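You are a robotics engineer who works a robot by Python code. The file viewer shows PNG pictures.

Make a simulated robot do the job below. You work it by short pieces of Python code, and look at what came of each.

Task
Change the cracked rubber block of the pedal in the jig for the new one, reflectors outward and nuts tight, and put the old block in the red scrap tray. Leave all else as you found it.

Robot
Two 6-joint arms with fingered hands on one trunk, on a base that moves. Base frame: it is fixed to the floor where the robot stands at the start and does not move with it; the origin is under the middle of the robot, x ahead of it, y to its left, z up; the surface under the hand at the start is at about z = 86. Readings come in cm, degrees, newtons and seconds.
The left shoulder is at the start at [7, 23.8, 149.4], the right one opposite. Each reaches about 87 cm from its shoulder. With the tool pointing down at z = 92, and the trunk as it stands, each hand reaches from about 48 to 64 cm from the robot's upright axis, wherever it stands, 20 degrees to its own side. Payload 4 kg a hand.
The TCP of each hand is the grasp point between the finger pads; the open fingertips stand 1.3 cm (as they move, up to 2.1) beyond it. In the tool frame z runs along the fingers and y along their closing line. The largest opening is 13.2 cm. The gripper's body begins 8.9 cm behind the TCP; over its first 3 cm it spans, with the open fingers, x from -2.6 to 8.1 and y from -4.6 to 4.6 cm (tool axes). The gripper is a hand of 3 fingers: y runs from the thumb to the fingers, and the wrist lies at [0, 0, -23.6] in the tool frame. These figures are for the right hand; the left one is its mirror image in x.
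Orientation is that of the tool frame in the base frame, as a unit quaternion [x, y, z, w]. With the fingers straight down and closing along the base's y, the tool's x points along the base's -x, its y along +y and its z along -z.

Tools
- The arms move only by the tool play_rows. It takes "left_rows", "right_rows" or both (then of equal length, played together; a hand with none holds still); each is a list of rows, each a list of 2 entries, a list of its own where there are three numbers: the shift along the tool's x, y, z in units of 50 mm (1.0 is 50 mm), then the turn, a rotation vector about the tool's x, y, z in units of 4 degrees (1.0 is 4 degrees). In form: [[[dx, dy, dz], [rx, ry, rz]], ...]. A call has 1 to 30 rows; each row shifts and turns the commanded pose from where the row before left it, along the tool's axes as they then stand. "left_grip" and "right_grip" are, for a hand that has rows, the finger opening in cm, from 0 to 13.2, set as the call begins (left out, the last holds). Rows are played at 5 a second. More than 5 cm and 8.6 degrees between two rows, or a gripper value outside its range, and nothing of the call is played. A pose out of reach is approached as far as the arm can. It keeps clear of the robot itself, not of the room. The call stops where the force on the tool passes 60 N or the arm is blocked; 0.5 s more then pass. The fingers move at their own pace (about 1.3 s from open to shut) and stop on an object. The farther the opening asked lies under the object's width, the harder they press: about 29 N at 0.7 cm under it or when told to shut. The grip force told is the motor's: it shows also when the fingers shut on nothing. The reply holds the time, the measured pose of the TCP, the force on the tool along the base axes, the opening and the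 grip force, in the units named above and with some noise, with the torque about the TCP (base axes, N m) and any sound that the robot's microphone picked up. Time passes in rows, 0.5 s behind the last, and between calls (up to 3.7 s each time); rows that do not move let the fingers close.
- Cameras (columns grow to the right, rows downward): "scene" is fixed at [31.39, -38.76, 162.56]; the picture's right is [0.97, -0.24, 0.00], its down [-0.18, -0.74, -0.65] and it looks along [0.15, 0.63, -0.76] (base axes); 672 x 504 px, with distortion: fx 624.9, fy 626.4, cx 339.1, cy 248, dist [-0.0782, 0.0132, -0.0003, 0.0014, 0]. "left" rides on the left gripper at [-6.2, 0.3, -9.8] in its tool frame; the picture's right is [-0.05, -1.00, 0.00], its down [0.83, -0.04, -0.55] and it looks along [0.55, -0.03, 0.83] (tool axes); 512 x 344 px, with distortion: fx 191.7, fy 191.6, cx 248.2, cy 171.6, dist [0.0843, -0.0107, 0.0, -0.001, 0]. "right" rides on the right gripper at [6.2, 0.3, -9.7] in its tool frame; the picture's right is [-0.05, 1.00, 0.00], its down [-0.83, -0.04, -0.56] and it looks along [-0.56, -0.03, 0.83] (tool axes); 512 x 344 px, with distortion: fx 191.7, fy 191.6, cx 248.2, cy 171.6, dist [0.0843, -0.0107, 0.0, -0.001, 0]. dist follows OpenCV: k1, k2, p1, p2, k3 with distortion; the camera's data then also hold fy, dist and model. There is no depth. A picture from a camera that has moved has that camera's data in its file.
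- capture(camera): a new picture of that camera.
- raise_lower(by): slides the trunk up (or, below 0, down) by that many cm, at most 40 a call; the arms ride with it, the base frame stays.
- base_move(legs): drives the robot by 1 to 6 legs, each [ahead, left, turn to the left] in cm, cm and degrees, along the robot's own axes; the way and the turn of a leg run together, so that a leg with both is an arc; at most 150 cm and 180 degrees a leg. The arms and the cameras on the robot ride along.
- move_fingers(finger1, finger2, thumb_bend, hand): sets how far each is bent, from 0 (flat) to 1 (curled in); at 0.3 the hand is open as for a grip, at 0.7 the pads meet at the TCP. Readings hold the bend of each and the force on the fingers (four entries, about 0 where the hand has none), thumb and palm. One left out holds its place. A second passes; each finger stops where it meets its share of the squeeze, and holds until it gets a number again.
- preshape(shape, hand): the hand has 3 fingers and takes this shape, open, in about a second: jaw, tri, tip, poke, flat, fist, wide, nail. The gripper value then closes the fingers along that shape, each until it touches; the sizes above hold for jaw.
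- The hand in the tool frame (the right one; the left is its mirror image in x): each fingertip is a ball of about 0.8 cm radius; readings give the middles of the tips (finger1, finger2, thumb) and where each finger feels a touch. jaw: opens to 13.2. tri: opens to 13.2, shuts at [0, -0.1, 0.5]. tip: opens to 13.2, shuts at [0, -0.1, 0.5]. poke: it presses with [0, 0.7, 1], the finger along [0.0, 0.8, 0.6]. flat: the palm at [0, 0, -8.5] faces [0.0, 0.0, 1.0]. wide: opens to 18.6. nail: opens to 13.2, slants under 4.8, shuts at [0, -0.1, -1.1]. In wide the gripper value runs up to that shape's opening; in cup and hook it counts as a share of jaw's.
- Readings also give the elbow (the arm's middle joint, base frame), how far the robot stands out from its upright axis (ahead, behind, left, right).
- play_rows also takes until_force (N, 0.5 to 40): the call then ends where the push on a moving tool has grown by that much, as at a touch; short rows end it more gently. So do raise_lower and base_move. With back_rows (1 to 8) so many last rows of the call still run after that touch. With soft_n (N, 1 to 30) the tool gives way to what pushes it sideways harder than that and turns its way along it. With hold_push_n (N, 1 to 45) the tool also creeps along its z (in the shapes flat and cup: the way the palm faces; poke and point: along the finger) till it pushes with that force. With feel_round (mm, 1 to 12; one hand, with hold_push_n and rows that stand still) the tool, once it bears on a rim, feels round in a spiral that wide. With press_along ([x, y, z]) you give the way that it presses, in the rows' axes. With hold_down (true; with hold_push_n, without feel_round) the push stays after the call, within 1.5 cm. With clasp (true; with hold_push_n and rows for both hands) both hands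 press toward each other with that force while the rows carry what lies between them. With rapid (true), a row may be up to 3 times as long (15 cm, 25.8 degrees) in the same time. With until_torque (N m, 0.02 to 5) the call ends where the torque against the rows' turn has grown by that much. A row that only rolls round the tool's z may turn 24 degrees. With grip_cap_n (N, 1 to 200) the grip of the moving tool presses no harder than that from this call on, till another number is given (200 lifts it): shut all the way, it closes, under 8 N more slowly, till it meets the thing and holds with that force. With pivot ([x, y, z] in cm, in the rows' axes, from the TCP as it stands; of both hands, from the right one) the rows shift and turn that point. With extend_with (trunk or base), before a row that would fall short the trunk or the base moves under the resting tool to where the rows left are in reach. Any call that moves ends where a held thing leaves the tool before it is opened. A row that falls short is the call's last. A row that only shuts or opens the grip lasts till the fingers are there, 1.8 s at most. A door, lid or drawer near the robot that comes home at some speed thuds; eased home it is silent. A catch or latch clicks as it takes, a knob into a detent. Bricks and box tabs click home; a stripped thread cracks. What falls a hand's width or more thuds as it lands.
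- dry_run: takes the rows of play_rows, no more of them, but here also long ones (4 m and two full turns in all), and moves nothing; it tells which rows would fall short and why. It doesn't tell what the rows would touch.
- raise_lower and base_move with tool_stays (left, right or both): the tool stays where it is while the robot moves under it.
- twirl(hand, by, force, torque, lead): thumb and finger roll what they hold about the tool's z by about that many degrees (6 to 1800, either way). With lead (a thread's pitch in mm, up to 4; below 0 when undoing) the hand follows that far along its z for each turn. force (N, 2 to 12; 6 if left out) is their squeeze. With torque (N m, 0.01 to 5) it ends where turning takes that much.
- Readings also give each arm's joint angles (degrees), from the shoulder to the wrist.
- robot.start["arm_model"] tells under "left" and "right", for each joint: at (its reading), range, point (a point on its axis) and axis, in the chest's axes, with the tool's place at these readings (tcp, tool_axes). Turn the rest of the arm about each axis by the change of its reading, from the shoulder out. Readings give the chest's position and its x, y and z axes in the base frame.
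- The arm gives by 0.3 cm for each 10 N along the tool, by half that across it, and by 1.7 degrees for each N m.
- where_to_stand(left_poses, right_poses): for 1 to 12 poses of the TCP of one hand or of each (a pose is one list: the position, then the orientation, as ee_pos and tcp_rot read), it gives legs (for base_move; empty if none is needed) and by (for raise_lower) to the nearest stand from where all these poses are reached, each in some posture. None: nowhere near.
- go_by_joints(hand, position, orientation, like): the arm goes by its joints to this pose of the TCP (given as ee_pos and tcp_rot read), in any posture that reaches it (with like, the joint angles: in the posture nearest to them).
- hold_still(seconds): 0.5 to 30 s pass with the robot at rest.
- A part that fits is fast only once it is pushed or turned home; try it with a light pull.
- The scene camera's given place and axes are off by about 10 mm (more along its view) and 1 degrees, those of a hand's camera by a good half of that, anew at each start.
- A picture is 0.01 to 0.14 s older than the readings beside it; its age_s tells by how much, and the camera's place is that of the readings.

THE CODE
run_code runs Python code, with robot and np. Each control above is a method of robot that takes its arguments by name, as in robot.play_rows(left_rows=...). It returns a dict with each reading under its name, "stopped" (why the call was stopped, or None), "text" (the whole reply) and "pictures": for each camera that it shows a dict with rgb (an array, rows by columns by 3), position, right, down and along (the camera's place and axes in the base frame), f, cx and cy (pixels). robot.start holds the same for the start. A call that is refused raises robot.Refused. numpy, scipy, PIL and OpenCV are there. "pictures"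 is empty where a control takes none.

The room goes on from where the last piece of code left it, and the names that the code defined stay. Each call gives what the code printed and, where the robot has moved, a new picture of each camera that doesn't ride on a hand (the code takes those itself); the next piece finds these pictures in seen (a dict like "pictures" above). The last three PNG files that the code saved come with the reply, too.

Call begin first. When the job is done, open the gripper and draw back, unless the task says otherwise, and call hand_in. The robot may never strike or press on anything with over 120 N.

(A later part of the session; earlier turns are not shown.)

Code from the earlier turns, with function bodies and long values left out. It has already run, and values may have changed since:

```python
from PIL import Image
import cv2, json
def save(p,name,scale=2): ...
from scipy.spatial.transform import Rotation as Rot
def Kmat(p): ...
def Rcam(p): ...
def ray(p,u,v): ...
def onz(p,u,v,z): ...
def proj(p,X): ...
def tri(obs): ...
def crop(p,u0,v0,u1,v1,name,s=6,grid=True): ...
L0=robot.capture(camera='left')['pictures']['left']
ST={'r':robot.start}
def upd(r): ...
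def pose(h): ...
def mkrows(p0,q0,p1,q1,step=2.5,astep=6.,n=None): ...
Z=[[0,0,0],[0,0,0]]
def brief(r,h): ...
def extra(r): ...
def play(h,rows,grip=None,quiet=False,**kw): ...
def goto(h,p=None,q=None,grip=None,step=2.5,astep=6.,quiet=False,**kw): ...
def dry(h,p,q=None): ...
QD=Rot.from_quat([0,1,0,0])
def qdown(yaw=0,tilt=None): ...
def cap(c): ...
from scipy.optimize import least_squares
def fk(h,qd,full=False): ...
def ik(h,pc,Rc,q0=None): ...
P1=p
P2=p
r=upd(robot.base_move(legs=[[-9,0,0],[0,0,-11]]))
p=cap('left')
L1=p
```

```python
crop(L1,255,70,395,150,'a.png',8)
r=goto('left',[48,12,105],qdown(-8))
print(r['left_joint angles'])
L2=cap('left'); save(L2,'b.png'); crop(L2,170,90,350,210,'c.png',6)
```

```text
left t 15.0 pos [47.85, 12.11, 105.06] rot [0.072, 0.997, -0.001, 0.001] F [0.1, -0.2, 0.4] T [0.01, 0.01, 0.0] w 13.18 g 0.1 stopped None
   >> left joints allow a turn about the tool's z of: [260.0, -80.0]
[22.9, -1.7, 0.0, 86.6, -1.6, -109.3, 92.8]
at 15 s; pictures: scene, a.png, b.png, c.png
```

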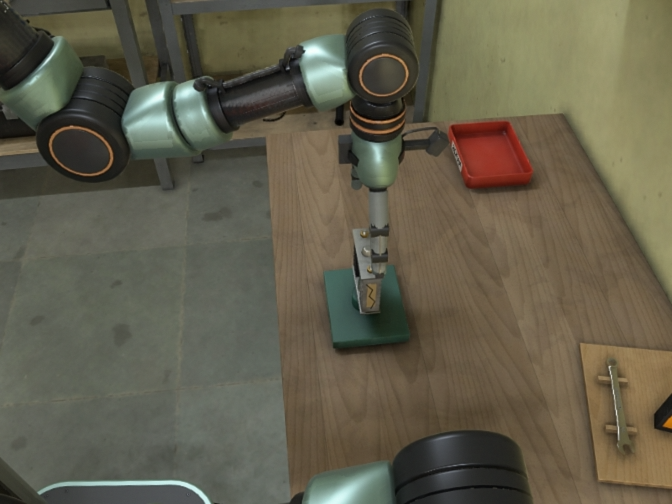

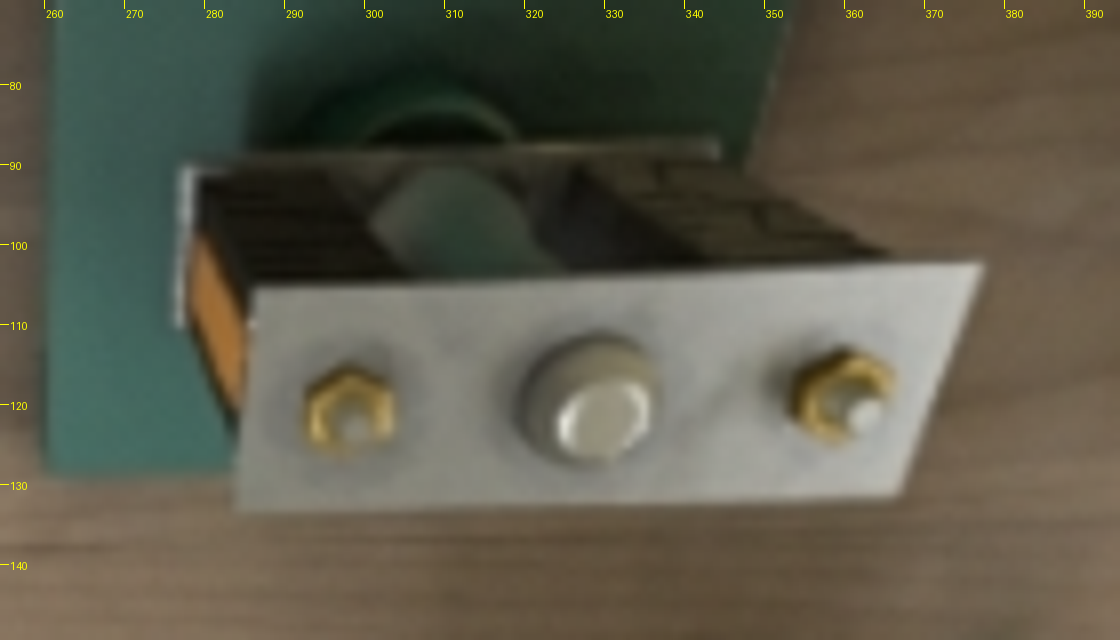

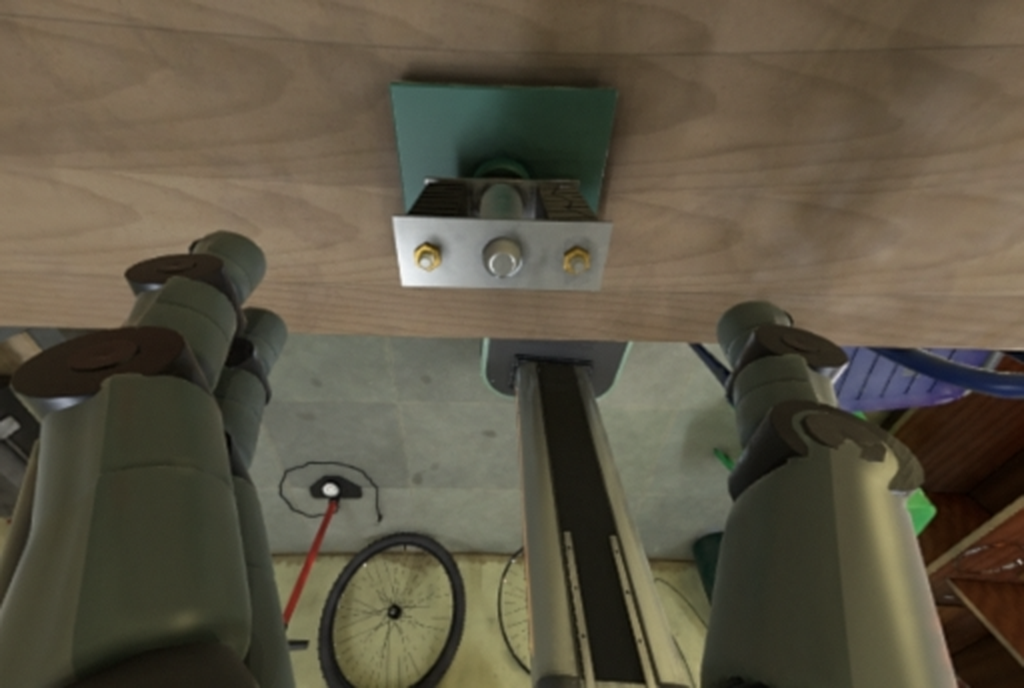

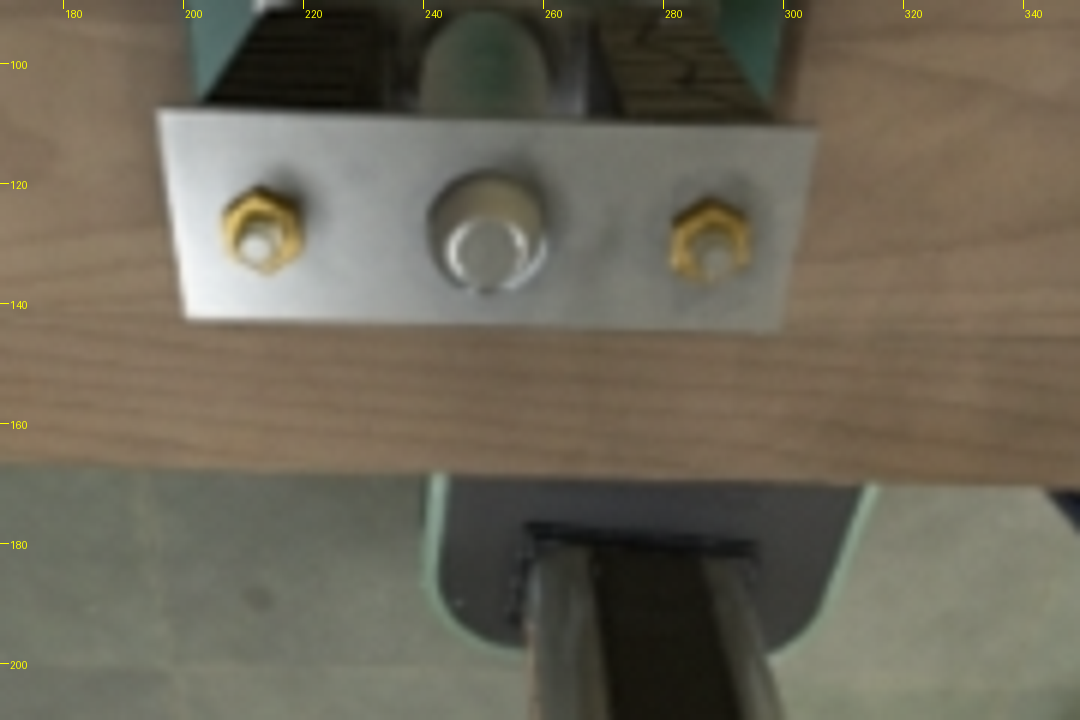

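```python
views=[L1,L2]
def view(h,p,q,store,wait=2):
    r=goto(h,p,q,astep=8,quiet=True)
    if r['stopped']: print('STOP',r['stopped'])
    r=play(h,[Z]*wait,quiet=True)
    pp,qq=pose(h); print(pp,np.round((qq.inv()*q).magnitude()*57.3,1),r[h+'_joint angles'])
    pic=cap(h); store.append(pic); return pic
C=np.array([47.8,12,0])
for yaw,z,tilt in [(40,104,None),(-50,104,None),(-98,104,None),(-145,104,None),(-188,104,None),(-235,104,None),(-188,106,[0,-25,0]),(-98,106,[20,0,0]),(-98,106,[-20,0,0]),(-8,105,[0,-22,0])]:
    view('left',C+[0,0,z],qdown(yaw,tilt),views)
ims=[v['rgb'] for v in views]
Image.fromarray(np.vstack([np.hstack(ims[i:i+3]) for i in range(0,12,3)])).save('a.png')
```

```text
[ 47.93  12.05 103.98] 0.3 [23.0, -2.0, 0.0, 84.6, -2.0, -107.8, 141.1]
[ 47.66  12.04 103.96] 0.3 [22.4, -2.0, 0.0, 85.4, -2.0, -107.6, 51.3]
[ 47.93  11.98 104.11] 0.5 [23.1, -2.1, 0.0, 84.6, -2.1, -107.8, 3.5]
[ 47.79  11.97 103.91] 0.4 [22.5, -1.7, 0.0, 85.2, -1.2, -107.5, -43.9]
[ 47.83  11.9  104.03] 0.6 [22.5, -2.2, 0.0, 85.3, -2.5, -107.5, -87.3]
[ 47.96  12.12 104.11] 0.5 [22.7, -1.6, 0.0, 85.1, -1.2, -107.8, -133.6]
[ 47.59  11.85 105.9 ] 0.4 [4.9, -7.4, 0.0, 107.9, -11.5, -87.5, -90.2]
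[ 47.62  11.95 105.97] 82.7 [5.5, -10.1, 0.0, 106.9, -17.1, -87.6, -84.0]
[ 47.82  12.18 105.95] 0.6 [20.6, 10.7, 0.0, 88.1, 31.0, -104.4, 8.1]
[ 47.75  11.81 105.04] 0.4 [7.2, -6.7, 0.0, 104.6, -10.5, -89.6, 90.8]
at 40 s; pictures: scene, a.png
```

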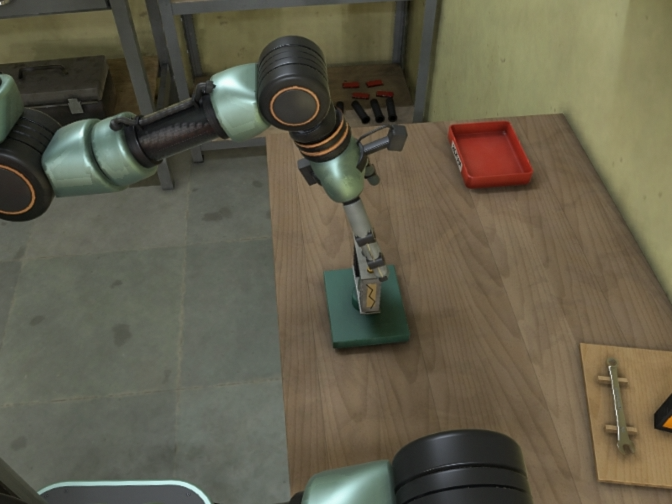

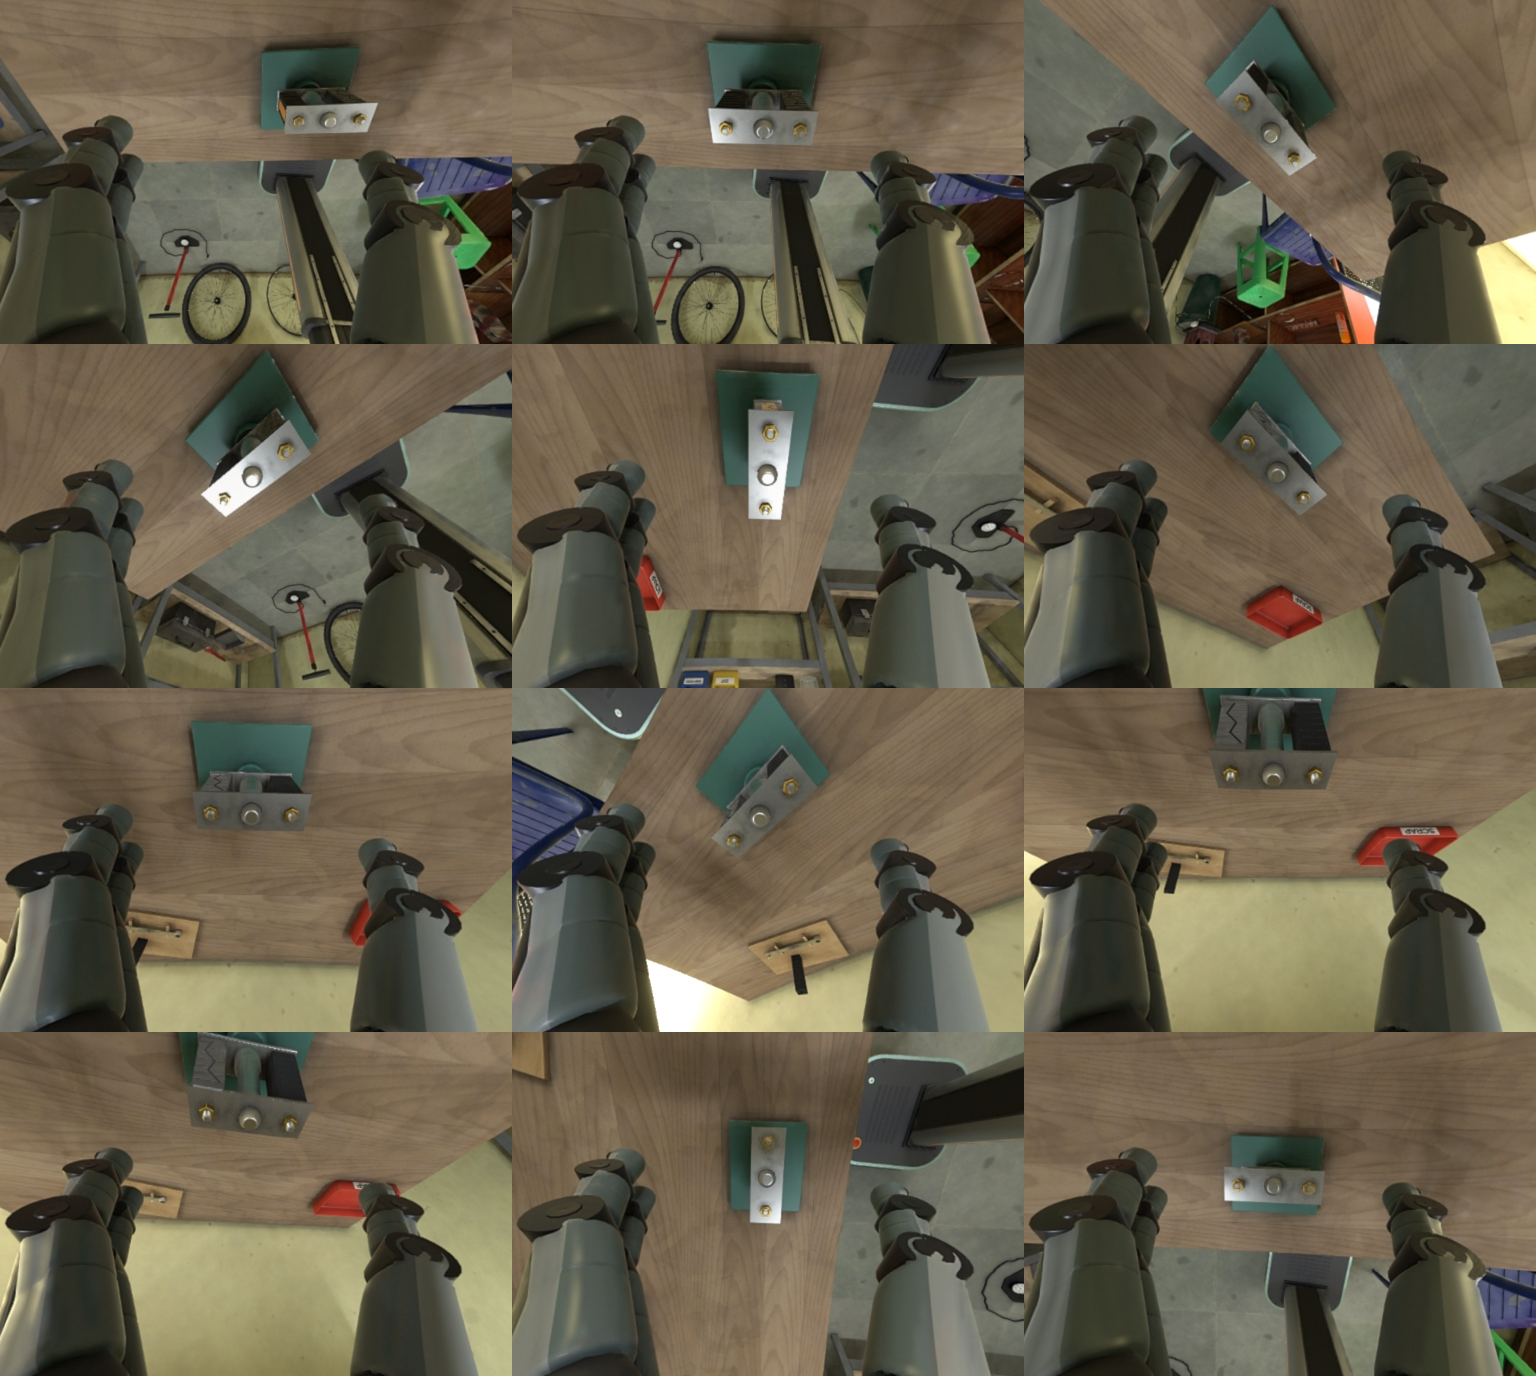

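```python
from scipy.ndimage import map_coordinates, gaussian_filter
def corr(p,d):
    Rm=Rcam(p); R2=Rm@Rot.from_rotvec(d[3:6],degrees=True).as_matrix()
    q=dict(p); q['position']=np.array(p['position'])+Rm@d[:3]; q['right'],q['down'],q['along']=R2.T
    return q
def rect(cx,cy,z,yaw,a,b):
    c,s=np.cos(np.radians(yaw)),np.sin(np.radians(yaw))
    return np.array([[cx+c*x-s*y,cy+s*x+c*y,z] for x,y in [(a,b),(a,-b),(-a,-b),(-a,b)]])
man={0:[(286,105),(377,102),(367,131),(284,133)],1:[(196,108),(306,111),(299,145),(200,143)],
 2:[(229,63),(292,157),(269,175),(202,89)],3:[(202,150),(282,77),(307,102),(226,173)],
 4:[(237,174),(236,65),(282,67),(268,175)],6:[(305,142),(196,140),(195,102),(311,106)],
 8:[(307,101),(189,100),(185,63),(313,64)],10:[(239,190),(239,95),(274,96),(269,191)],11:[(200,135),(299,136),(298,171),(201,169)]}
def res(x):
    P=rect(*x[6:12]); out=[]
    for i,uv in man.items(): out.append((proj(corr(views[i],x[:6]),P)-np.array(uv)).ravel())
    return np.concatenate(out+[x[:3]/.6,x[3:6]/.6])
s=least_squares(res,np.r_[np.zeros(6),47.8,12,99.3,-7,1.5,4.4],loss='soft_l1'); print(s.x,np.std(s.fun)); X0=s.x
def edgepts(pic,A,B,n=14,w=3.,lo=.08,hi=.92,thr=4):
    img=gaussian_filter(pic['rgb'].astype(float),(0.6,0.6,0)); out=[]
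    for t in np.linspace(lo,hi,n):
        X=A+(B-A)*t; uv=proj(pic,[X,X+(B-A)*.01]); tg=uv[1]-uv[0]; tg/=np.linalg.norm(tg); nr=np.array([-tg[1],tg[0]])
        if not(4<uv[0,0]<img.shape[1]-5 and 4<uv[0,1]<img.shape[0]-5): continue
        ss=np.arange(-w-.5,w+.51,.25); prof=0
        for k in (-1,0,1):
            pts=uv[0]+ss[:,None]*nr+k*tg
            prof=prof+np.stack([map_coordinates(img[...,c],[pts[:,1],pts[:,0]],order=3,prefilter=False) for c in range(3)],1)/3
        g=np.linalg.norm(prof[4:]-prof[:-4],axis=1); j=g.argmax()
        if j==0 or j==len(g)-1 or g[j]<thr: continue
        off=ss[j+2]+.25*.5*(g[j-1]-g[j+1])/(g[j-1]-2*g[j]+g[j+1]-1e-9)
        out.append((t,uv[0]+off*nr,nr))
    return out
x=X0.copy()
for w in (3,2):
    E=[];P=rect(*x[6:12])
    for i,v in enumerate(views):
        pc=corr(v,x[:6]); e=[]
        for k in range(4):
            for t,uv,nr in edgepts(pc,P[k],P[(k+1)%4],n=14 if k%2==0 else 6,w=w): e.append((k,t,*uv,*nr))
        E.append(np.array(e))
    def res2(x):
        P=rect(*x[6:12]); out=[]
        for v,e in zip(views,E):
            k=e[:,0].astype(int); Xs=P[k]+(P[(k+1)%4]-P[k])*e[:,1:2]
            out.append(((proj(corr(v,x[:6]),Xs)-e[:,2:4])*e[:,4:6]).sum(1))
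        return np.concatenate(out+[x[:3]/.6,x[3:6]/.6])
    s=least_squares(res2,x,loss='soft_l1',f_scale=.5); x=s.x; print(np.round(x,3),np.std(s.fun),len(s.fun))
print(np.sqrt(np.diag(np.linalg.inv(s.jac.T@s.jac)))*.5)
DL=x[:6].copy(); PL=x[6:12].copy()
```

```text
[-0.14  0.52  0.23  0.07 -0.26 -0.19 47.62 12.01 98.95 -6.45  1.49  4.42] 2.675507164819859
[-0.02  0.04  0.27 -1.   -0.36 -0.79 47.59 11.95 98.69 -6.04  1.54  4.48] 0.7414171820766139 461
[-0.02  0.07  0.34 -0.8  -0.36 -0.63 47.59 11.95 98.66 -6.28  1.54  4.47] 0.720955093538091 470
[0.04 0.07 0.06 0.23 0.14 0.13 0.01 0.01 0.04 0.16 0.01 0.02]
at 40 s; pictures: none, as the robot has not moved
```

```python
def overlay(p,polys,box=None,s=4,pts=()):
    from PIL import ImageDraw
    if box is None:
        uv=np.vstack([proj(p,P) for P in polys]); c=(uv.min(0)+uv.max(0))/2; box=(int(c[0])-70,int(c[1])-70,int(c[0])+70,int(c[1])+70)
    im=Image.fromarray(p['rgb']).crop(box).resize((int((box[2]-box[0])*s),int((box[3]-box[1])*s)),Image.BICUBIC); d=ImageDraw.Draw(im)
    for P in polys:
        P=np.array(P); Q=np.vstack([np.linspace(P[i],P[(i+1)%len(P)],6) for i in range(len(P))])
        uv=(proj(p,Q)-np.array(box[:2])+.5)*s; d.line([tuple(a) for a in uv],fill=(255,0,0))
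    for X in pts:
        a=(proj(p,X)[0]-np.array(box[:2])+.5)*s; d.line([a[0]-4,a[1],a[0]+4,a[1]],fill=(0,255,255)); d.line([a[0],a[1]-4,a[0],a[1]+4],fill=(0,255,255))
    return np.array(im)
def mosaic(ims,n,name):
    h=max(i.shape[0] for i in ims); w=max(i.shape[1] for i in ims)
    M=np.zeros((h*((len(ims)+n-1)//n),w*n,3),np.uint8)
    for k,i in enumerate(ims): M[(k//n)*h:(k//n)*h+i.shape[0],(k%n)*w:(k%n)*w+i.shape[1]]=i
    Image.fromarray(M).save(name)
mosaic([overlay(corr(v,DL),[rect(*PL)],s=3) for v in views],4,'a.png')
k=0
for e in E:
    print(np.round(np.std(s.fun[k:k+len(e)]),2),end=' ');k+=len(e)
```

```text
0.2 0.5 0.92 0.53 0.14 1.02 0.32 0.91 1.01 0.54 0.89 0.7
at 40 s; pictures: a.png
```

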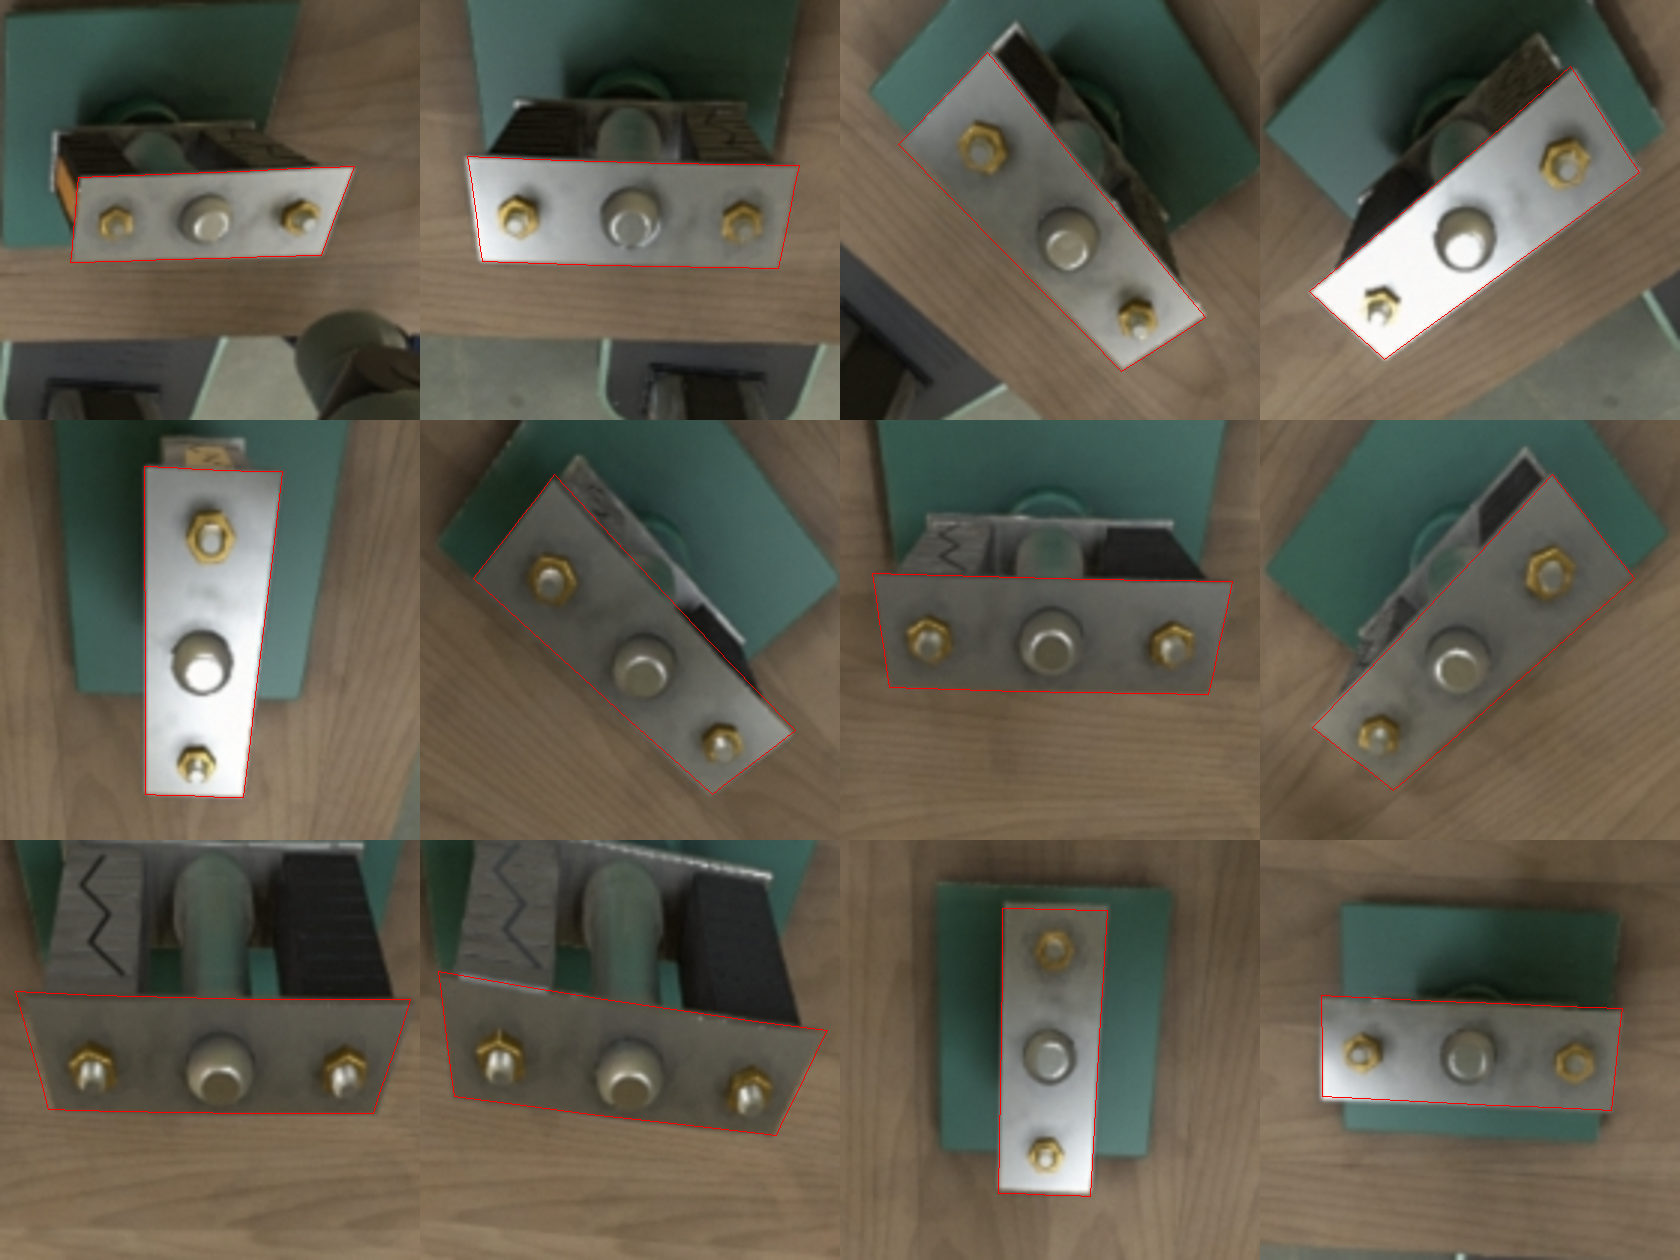

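```python
sift=cv2.SIFT_create(contrastThreshold=0.015)
stack=np.stack([v['rgb'] for v in views]).astype(float)
def fmask():
    m=np.full((344,512),255,np.uint8)
    cv2.fillPoly(m,[np.array([(0,160),(55,125),(100,108),(140,120),(150,170),(135,230),(155,344),(0,344)])],0)
    cv2.fillPoly(m,[np.array([(345,344),(355,230),(350,150),(385,142),(430,170),(470,230),(485,344)])],0)
    return m
def feats(v,m):
    g=cv2.resize(cv2.cvtColor(v['rgb'],cv2.COLOR_RGB2GRAY),None,fx=2,fy=2,interpolation=cv2.INTER_CUBIC)
    k,d=sift.detectAndCompute(g,cv2.resize(m,None,fx=2,fy=2))
    return (np.array([a.pt for a in k])-.25+.5)/2-.5,d
def rays(p,uv):
    n=cv2.undistortPoints(np.array(uv,float)[:,None,:],Kmat(p),np.array(p['dist'],float))[:,0]
    d=np.c_[n,np.ones(len(n))]@Rcam(p).T; return d/np.linalg.norm(d,axis=1)[:,None]
def epi(p,q,ua,ub):
    a=rays(p,ua);b=rays(q,ub);t=np.array(q['position'])-np.array(p['position']);t=t/np.linalg.norm(t)
    na=np.cross(t,a); nb=np.cross(t,b)
    return (na*b).sum(1)/np.sqrt((na**2).sum(1)+(nb**2).sum(1))*191.7
F=[feats(v,fmask()) for v in views]; bf=cv2.BFMatcher(); MM=[]
for i in range(len(views)):
    for j in range(i+1,len(views)):
        m=[a for a,b in bf.knnMatch(F[i][1],F[j][1],k=2) if a.distance<.7*b.distance]
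        if len(m)<6: continue
        ua=F[i][0][[a.queryIdx for a in m]];ub=F[j][0][[a.trainIdx for a in m]]
        e=epi(corr(views[i],DL),corr(views[j],DL),ua,ub); ok=np.abs(e)<3
        if ok.sum()>=6: MM.append((i,j,ua[ok][:60],ub[ok][:60]))
print([(i,j,len(a)) for i,j,a,b in MM])
N=len(views)
def res3(x):
    P=rect(*x[6:12]); out=[]; dv=x[12:].reshape(N,6); V=[corr(corr(v,x[:6]),dv[i]) for i,v in enumerate(views)]
    for v,e in zip(V,E):
        k=e[:,0].astype(int); Xs=P[k]+(P[(k+1)%4]-P[k])*e[:,1:2]
        out.append(((proj(v,Xs)-e[:,2:4])*e[:,4:6]).sum(1))
    for i,j,a,b in MM: out.append(epi(V[i],V[j],a,b))
    return np.concatenate(out+[x[:3]/1.2,x[3:6]/1.2,(dv[:,:3]/.08).ravel(),(dv[:,3:]/.3).ravel()])
s3=least_squares(res3,np.r_[DL,PL,np.zeros(6*N)],loss='soft_l1',f_scale=.7,max_nfev=12)
print(np.round(s3.x[:12],3),np.std(s3.fun)); print(s3.x[12:].reshape(N,6))
print(np.sqrt(np.diag(np.linalg.inv(s3.jac.T@s3.jac)))[:12]*.5)
```

```text
[(0, 1, 60), (0, 2, 28), (0, 3, 50), (0, 10, 11), (0, 11, 18), (1, 2, 13), (1, 3, 46), (1, 10, 9), (1, 11, 20), (2, 3, 12), (2, 11, 12), (3, 4, 21), (3, 10, 15), (3, 11, 16), (4, 5, 12), (4, 10, 31), (4, 11, 12), (5, 6, 18), (5, 8, 19), (5, 9, 14), (5, 10, 7), (6, 7, 24), (6, 8, 41), (6, 9, 32), (7, 8, 16), (7, 9, 6), (8, 9, 60), (10, 11, 21)]
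[-0.09  0.13  0.22 -0.83 -0.11 -0.63 47.58 11.94 98.74 -6.14  1.54  4.49] 0.5375726194922958
[[-0.01 -0.03 -0.   -0.09 -0.15 -0.02]
 [ 0.03  0.05  0.01  0.13  0.22 -0.21]
 [-0.03  0.   -0.03 -0.25 -0.08  0.1 ]
 [-0.03 -0.01  0.04  0.04  0.01 -0.07]
 [-0.   -0.01 -0.06 -0.07  0.07  0.02]
 [ 0.02 -0.05 -0.01  0.19  0.09  0.04]
 [-0.02 -0.01 -0.01  0.05  0.   -0.02]
 [ 0.02  0.04  0.   -0.03  0.08  0.08]
 [-0.05  0.   -0.02 -0.01 -0.29  0.01]
 [ 0.03  0.02  0.01  0.01 -0.    0.05]
 [ 0.01  0.09 -0.   -0.06 -0.01 -0.17]
 [ 0.01 -0.1   0.08  0.02 -0.01  0.08]]
[0.03 0.06 0.11 0.1  0.13 0.18 0.02 0.02 0.1  0.22 0.01 0.03]
at 40 s; pictures: none, as the robot has not moved
```

```python
DL=s3.x[:6].copy(); PL=s3.x[6:12].copy(); DV=s3.x[12:].reshape(N,6)
VC=[corr(corr(v,DL),DV[i]) for i,v in enumerate(views)]
DC={'left':DL,'right':np.zeros(6)}
def capc(c): return corr(cap(c),DC[c])
def ortho(p,c,ex,ey,hw,hh,res=.01):
    # image: columns along ex, rows along -ey
    a=np.arange(-hw,hw,res)+res/2;b=-(np.arange(-hh,hh,res)+res/2);A,B=np.meshgrid(a,b)
    X=np.array(c,float)+A[...,None]*np.array(ex,float)+B[...,None]*np.array(ey,float)
    Xc=(X.reshape(-1,3)-np.array(p['position']))@Rcam(p); n=Xc[:,:2]/Xc[:,2:]; r2=(n**2).sum(1); k1,k2,p1,p2,k3=p['dist']
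    f=1+k1*r2+k2*r2**2; xd=n[:,0]*f+2*p1*n[:,0]*n[:,1]+p2*(r2+2*n[:,0]**2); yd=n[:,1]*f+p1*(r2+2*n[:,1]**2)+2*p2*n[:,0]*n[:,1]
    u=(p['f']*xd+p['cx']).reshape(A.shape).astype(np.float32); v=(p.get('fy',p['f'])*yd+p['cy']).reshape(A.shape).astype(np.float32)
    return cv2.remap(p['rgb'],u,v,cv2.INTER_CUBIC)
def gridon(im,hw,hh,res,st=.5,lab=True):
    im=np.ascontiguousarray(im.copy()); H,W=im.shape[:2]
    for a in np.arange(-np.floor(hw/st)*st,hw,st):
        for b in np.arange(-np.floor(hh/st)*st,hh,st):
            u=int(round((a+hw)/res-.5));v=int(round((hh-b)/res-.5))
            cv2.circle(im,(u,v),2 if abs(a)+abs(b)<1e-6 else 1,(255,0,0) if abs(a)+abs(b)<1e-6 else (0,255,255),-1)
    return im
PY=PL[3]; EX=np.array([np.cos(np.radians(PY)),np.sin(np.radians(PY)),0]); EY=np.array([-EX[1],EX[0],0]); EZ=np.array([0,0,1.])
PC=PL[:3].copy()
ims=[]
for dz in (0.0,0.4,0.9):
    im=np.mean([ortho(v,PC+dz*EZ,-EY,EX,5,1.8,.008).astype(float) for v in VC],0).astype(np.uint8)
    ims.append(gridon(im,5,1.8,.008))
mosaic(ims,1,'a.png')
ims=[]
for sgn in (-1,1):
    for i in (8,9,6,1):
        ims.append(gridon(ortho(VC[i],PC+sgn*3.1*EY,-EY,EZ,1.5,1.8,.01),1.5,1.8,.01))
mosaic(ims,4,'b.png')
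```

```text
at 40 s; pictures: a.png, b.png
```

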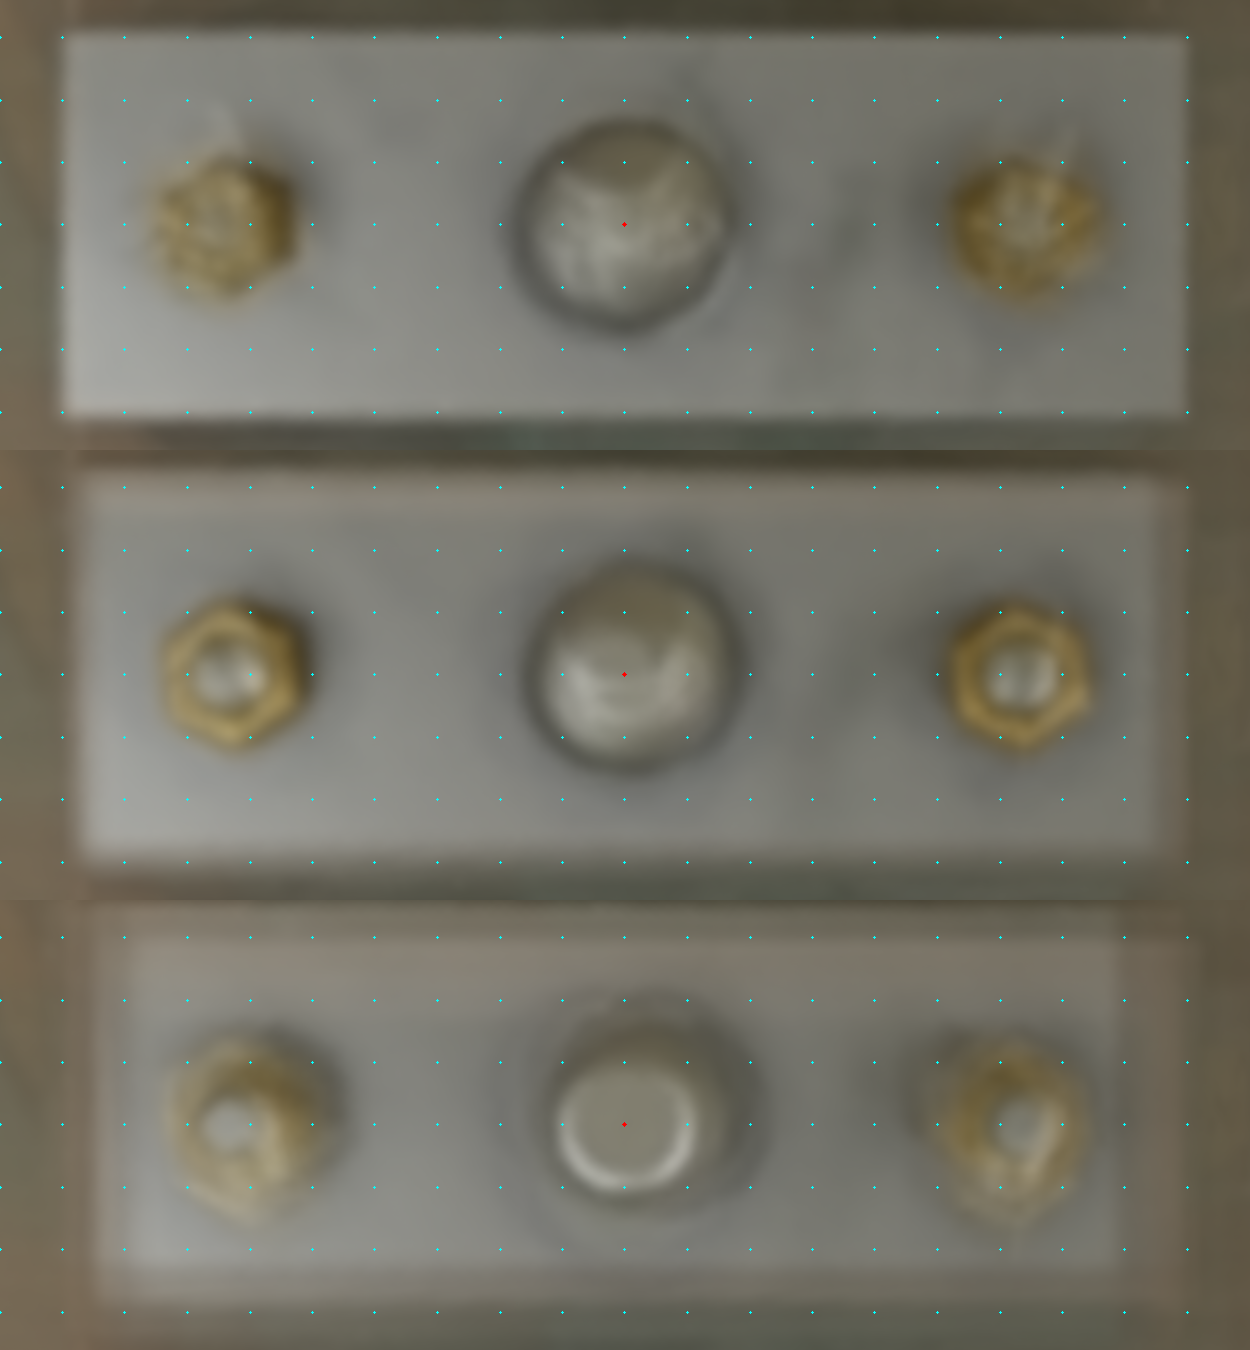

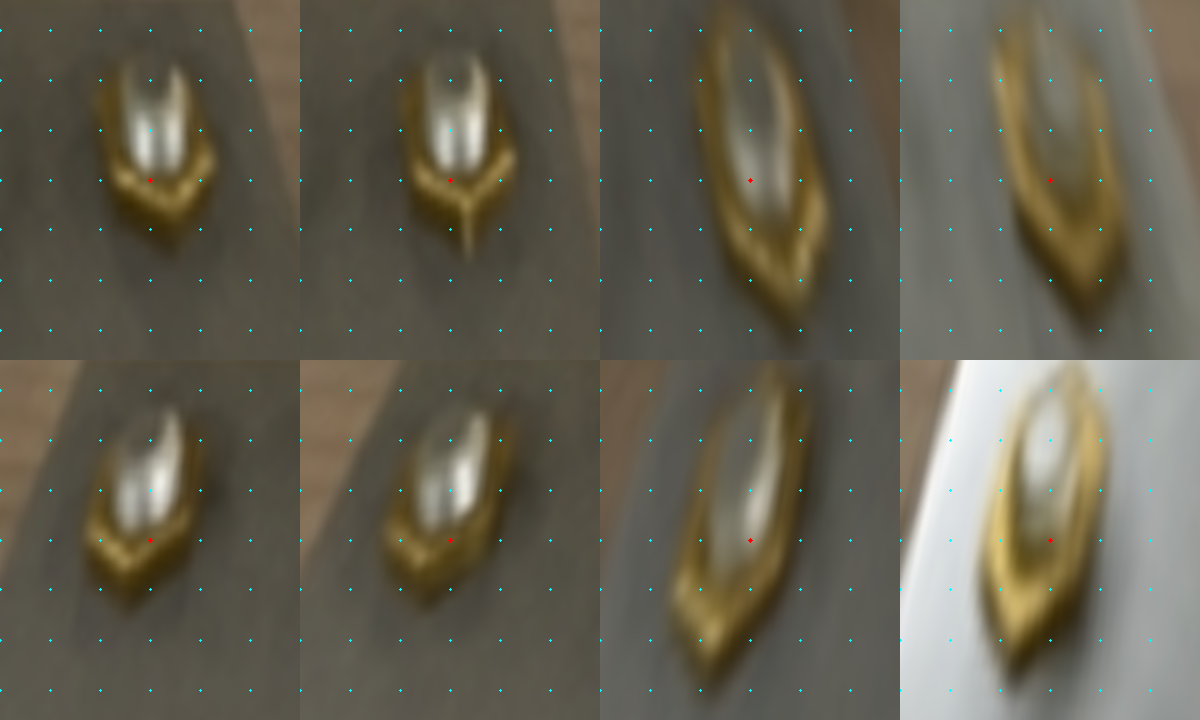

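```python
NUT={'R':PC-3.17*EY,'L':PC+3.17*EY}
print(NUT)
dry('right',[20,-25,96],qdown(-11,[0,-35,0]))
dry('right',[22,-25,98],qdown(-11,[0,-45,0]))
```

```text
{'R': array([47.24,  8.79, 98.74]), 'L': array([47.92, 15.09, 98.74])}
right hand would fall short: row 8, 9, 10, 11, 12, 13, 14, 15 (row 8: the arm would meet the robot's body; short by 1.6 cm and 5.0 degrees; another posture of the arm reaches the last pose; with extend_with the robot looks for a place from which the rows are in reach)
right fingertips at the last pose, as now bent (base frame): [[20.4, -17.5, 95.8], [22.4, -17.9, 97.2], [19.0, -32.3, 94.9]]
right hand would fall short: row 6, 7, 8, 9, 10, 11, 12, 13, 14, 15 (row 6: the arm would meet the robot's body; short by 0.8 cm and 3.0 degrees; another posture of the arm reaches the last pose; with extend_with the robot looks for a place from which the rows are in reach)
right fingertips at the last pose, as now bent (base frame): [[22.5, -17.5, 97.9], [24.1, -18.0, 99.5], [21.2, -32.3, 96.8]]
at 40 s; pictures: scene
```

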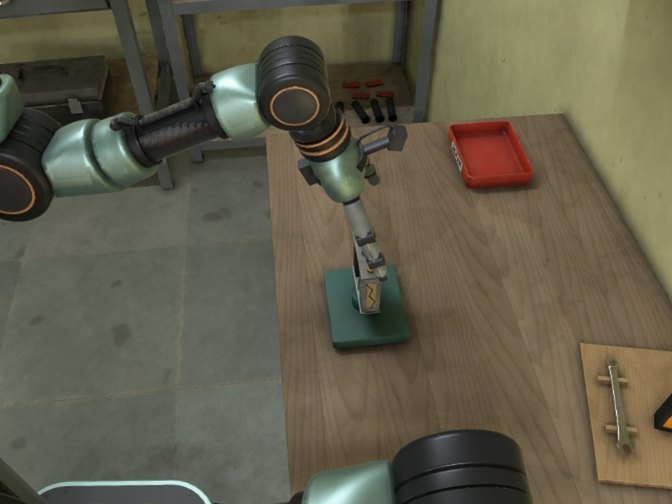

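```python
r=goto('left',[48,22,106],qdown(-188,[0,-10,0]),astep=8)
dry('left',[27,30,98],qdown(-188,[0,-15,0]))
dry('left',[27,32,95],qdown(-188,[0,0,0]))
```

```text
left t 42.3 pos [47.83, 16.42, 105.54] rot [-0.596, 0.787, -0.047, 0.151] F [-0.4, -0.4, -0.4] T [0.0, -0.01, 0.02] w 13.18 g 0.0 stopped None
   >> left hand out of reach, approached as far as the arm can: row 11 (row 11: joint 6 at its end (1 is at the shoulder); short by 0.3 cm and 5.0 degrees)
   >> left joints allow a turn about the tool's z of: [340.0, 0.0]
left hand would fall short: row 1, 2, 3, 4, 5, 6, 7, 8, 9, 10, 11, 12, 13, 14, 15 (row 1: joint 6 at its end (1 is at the shoulder); short by 1.6 cm and 7.0 degrees; another posture of the arm reaches the last pose; with extend_with the robot looks for a place from which the rows are in reach)
left fingertips at the last pose, as now bent (base frame): [[24.9, 22.8, 97.0], [27.2, 22.5, 97.6], [28.0, 37.4, 98.0]]
left hand would fall short: row 1, 2, 3, 4, 5, 6, 7, 8, 9, 10, 11, 12, 13, 14, 15 (row 1: joint 6 at its end (1 is at the shoulder); short by 1.8 cm and 7.0 degrees; another posture of the arm reaches the last pose; with extend_with the robot looks for a place from which the rows are in reach)
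left fingertips at the last pose, as now bent (base frame): [[24.7, 24.8, 94.6], [27.1, 24.5, 94.6], [27.9, 39.4, 94.7]]
at 42 s; pictures: scene
```

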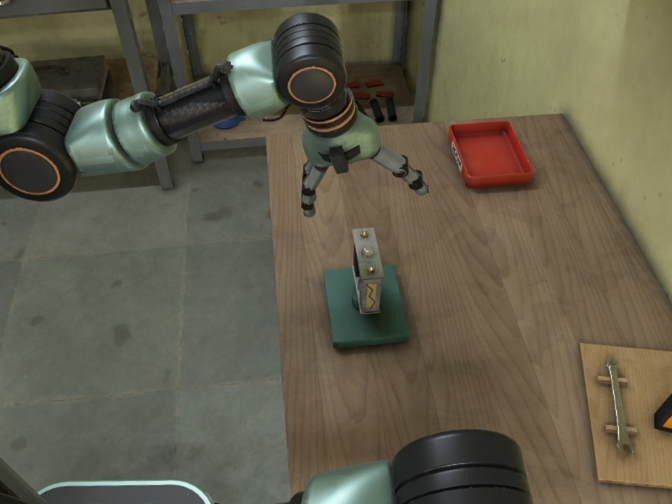

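```python
def yawtilt(h):
    p,q=pose(h); z=q.apply([0,0,1]); ax=np.cross([0,0,-1],z); s=np.linalg.norm(ax)
    tv=ax/s*np.degrees(np.arctan2(s,-z[2])) if s>1e-9 else np.zeros(3)
    y=(Rot.from_rotvec(tv,degrees=True).inv()*q*QD.inv()).as_rotvec(degrees=True)[2]
    j7=ST['r'][h+'_joint angles'][6]; hd=ST['r']['robot x, y, heading'][2]
    g=(j7-89.6+hd) if h=='left' else (-(j7+89.3)+hd)
    y+=360*np.round((g-y)/360); return y,tv
def rows_path(P,Q):
    return [[[float(a) for a in Q[i].inv().apply(P[i+1]-P[i])/5],[float(a) for a in (Q[i].inv()*Q[i+1]).as_rotvec(degrees=True)/4]] for i in range(len(P)-1)]
def rowsy(h,p=None,yaw=None,tilt=(0,0,0),step=2.5,astep=7.,n=None):
    p0,q0=pose(h); y0,t0=yawtilt(h)
    p=p0 if p is None else np.array(p,float); yaw=y0 if yaw is None else yaw; tilt=np.array(tilt,float)
    if n is None: n=max(1,int(np.ceil(np.linalg.norm(p-p0)/step)),int(np.ceil((abs(yaw-y0)+np.linalg.norm(tilt-t0))/astep)))
    ts=np.linspace(0,1,n+1)
    return rows_path([p0+(p-p0)*t for t in ts],[qdown(y0+(yaw-y0)*t,t0+(tilt-t0)*t) for t in ts])
def go(h,p=None,yaw=None,tilt=(0,0,0),grip=None,step=2.5,astep=7.,quiet=False,**kw):
    rows=rowsy(h,p,yaw,tilt,step,astep)
    for i in range(0,len(rows),30):
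        r=play(h,rows[i:i+30],grip,quiet=True,**kw)
        if r['stopped'] or 'out of reach' in r['text']: brief(r,h); extra(r); return r
    if not quiet: st(h); extra2(r)
    return r
def extra2(r):
    keys=('time_s','left_','right_','trunk travel','robot x','stands out','chest ','left joints allow','right joints allow')
    for l in r['text'].split('\n'):
        if not l.startswith(keys): print('   >>',l)
def st(h):
    r=ST['r'];y,t=yawtilt(h)
    print(h,'t',r['time_s'],'pos',r[h+'_ee_pos'],'yaw %.1f'%y,'tilt',np.round(t[:2],1),'F',r[h+'_contact_force'],'T',r[h+'_wrist_torque'],'w',r[h+'_width'],'g',r[h+'_grip_force'],r['stopped'] or '')
def dryy(h,p=None,yaw=None,tilt=(0,0,0)):
    r=robot.dry_run(**{h+'_rows':rowsy(h,p,yaw,tilt,n=15)}); t=r['text'].split('\n')[0]; print(t); return 'fall short' not in t
go('left',[48,20,106],-100,[0,-15,0])
if dryy('left',[30,32,99],-188,[0,-15,0]):
    go('left',[30,32,99],-188,[0,-15,0])
    p=capc('left'); save(p,'a.png'); U1=p
```

```text
left t 47.9 pos [47.97, 19.96, 105.9] yaw -100.0 tilt [  0.2 -15.3] F [0.3, -0.2, 1.2] T [0.03, -0.03, -0.02] w 13.18 g 0.1 
every row is in reach
left t 51.0 pos [29.96, 32.01, 99.3] yaw -188.1 tilt [ -0.2 -14.6] F [0.5, -0.3, 0.2] T [-0.02, -0.02, 0.03] w 13.18 g 0.1
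at 51 s; pictures: scene, a.png
```

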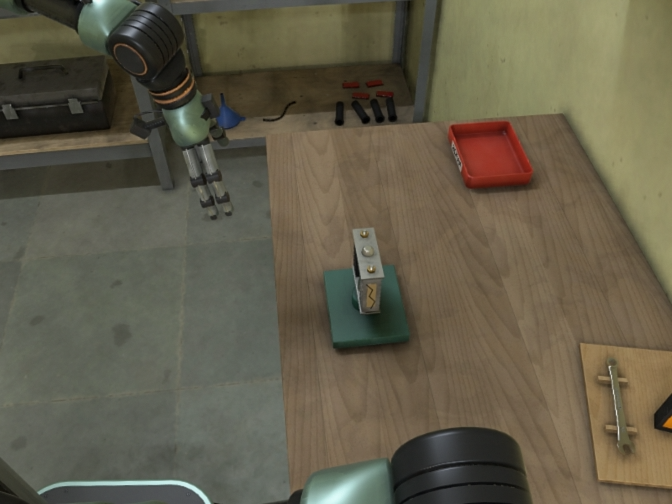

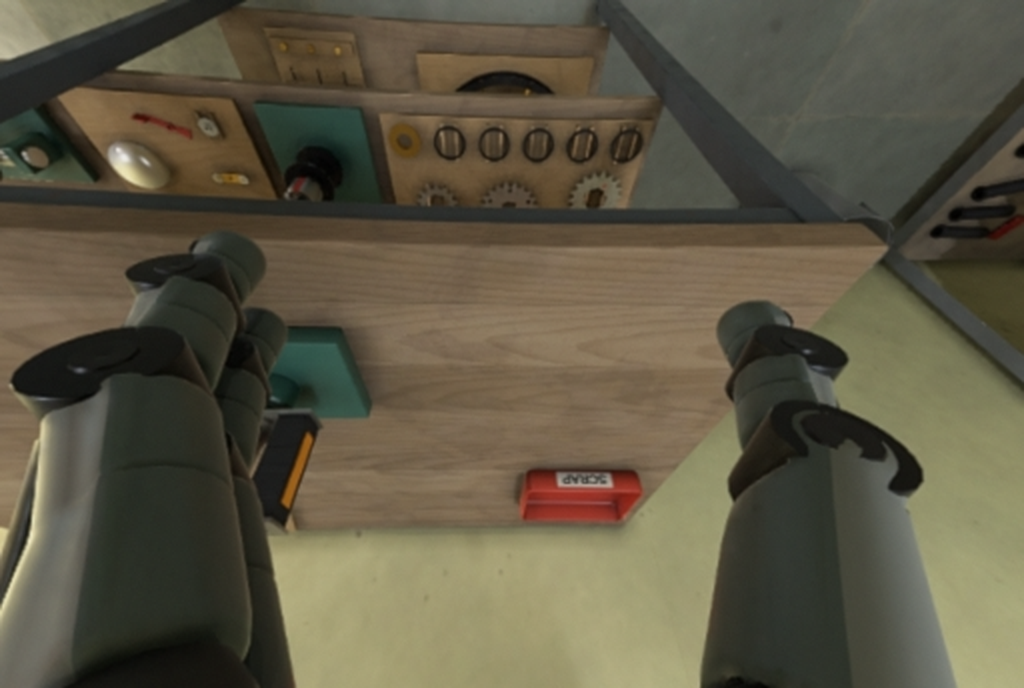

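```python
go('left',[29,20,99],-195,[0,-15,0])
U2=capc('left'); save(U2,'a.png')
Fa=feats(U1,fmask());Fb=feats(U2,fmask())
m=[a for a,b in bf.knnMatch(Fa[1],Fb[1],k=2) if a.distance<.75*b.distance]
for a in m:
    ua=Fa[0][a.queryIdx];ub=Fb[0][a.trainIdx]
    if ua[1]<100:
        X,e=tri([(U1,*ua),(U2,*ub)])
        if e[0]<.3: print(np.round(ua),np.round(X,0),end=' | ')
```

```text
left t 52.5 pos [29.09, 19.8, 98.89] yaw -194.7 tilt [  0.4 -14.9] F [0.4, -0.1, 0.3] T [0.0, -0.01, 0.02] w 13.18 g 0.0 
[37. 65.] [ 39. -21.  52.] | [42. 69.] [ 40. -21.  52.] | [48. 70.] [ 41. -20.  52.] | [48. 83.] [ 44. -22.  52.] | [59. 74.] [ 42. -17.  53.] | [61. 81.] [ 43. -18.  53.] | [72. 80.] [ 43. -15.  53.] | [81. 91.] [ 46. -15.  53.] | [81. 65.] [ 40. -11.  52.] | [84. 84.] [ 44. -13.  53.] | [91. 94.] [ 47. -13.  53.] | [98. 57.] [38. -6. 52.] | [107.  65.] [40. -4. 53.] | [120.  89.] [46. -4. 53.] | [134.  15.] [37. -9. 16.] | [136.  31.] [ 42. -10.  17.] | [139.  41.] [32. 12. 65.] | [141.  32.] [42. -8. 17.] | [148.  39.] [38.  4. 43.] | [151.  98.] [44.  8. 62.] | [160.  40.] [44. -2. 19.] | [173.  67.] [42. 11. 51.] | [185.  62.] [40. 15. 52.] | [193.  60.] [40. 17. 51.] | [194.  54.] [40. 17. 49.] | [197.  64.] [41. 18. 52.] | [203.  86.] [47. 18. 51.] | [207.  29.] [42. 16. 17.] | [207.  35.] [44. 16. 17.] | [215.  16.] [39. 20. 17.] | [224.  64.] [41. 25. 53.] | [224.  64.] [41. 25. 53.] | [234.  87.] [48. 27. 52.] | [237.  42.] [46. 27. 20.] | [237.  42.] [46. 27. 20.] | [240.  40.] [45. 28. 22.] | [243.  99.] [51. 29. 52.] | [243.  97.] [51. 29. 52.] | [246.  60.] [35. 31. 70.] | [246.  94.] [50. 30. 52.] | [246.  94.] [50. 30. 52.] | [250.  61.] [42. 32. 51.] | [260.  95.] [50. 34. 52.] | [261.  15.] [40. 37. 15.] | [266.  97.] [51. 36. 52.] | [266.  86.] [48. 36.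 52.] | [269.  73.] [44. 37. 54.] | [269.  73.] [44. 37. 54.] | [270.  61.] [43. 37. 50.] | [272.  68.] [66. 43. -3.] | [275.  69.] [44. 38. 53.] | [276. 100.] [53. 39. 51.] | [279.  83.] [48. 40. 53.] | [280.  64.] [43. 40. 51.] | [289.  74.] [69. 52. -2.] | [289.  92.] [51. 43. 52.] | [289.  92.] [51. 43. 52.] | [289.  79.] [71. 52. -1.] | [292.  62.] [ 67.  55. -12.] | [294.  88.] [49. 44. 52.] | [296.  91.] [52. 45. 50.] | [298.  97.] [52. 45. 53.] | [299.  87.] [49. 45. 52.] | [301.  73.] [46. 45. 52.] | [301.  73.] [46. 45. 52.] | [302.  99.] [53. 47. 52.] | [303.  87.] [49. 47. 52.] | [308.  99.] [54. 49. 51.] | [308.  99.] [54. 49. 51.] | [309.  92.] [51. 48. 52.] | [310.  96.] [52. 49. 53.] | [311.  79.] [47. 48. 53.] | [315.  85.] [50. 50. 51.] | [318.  76.] [47. 50. 52.] | [331.  48.] [42. 53. 48.] |
at 52 s; pictures: scene, a.png
```

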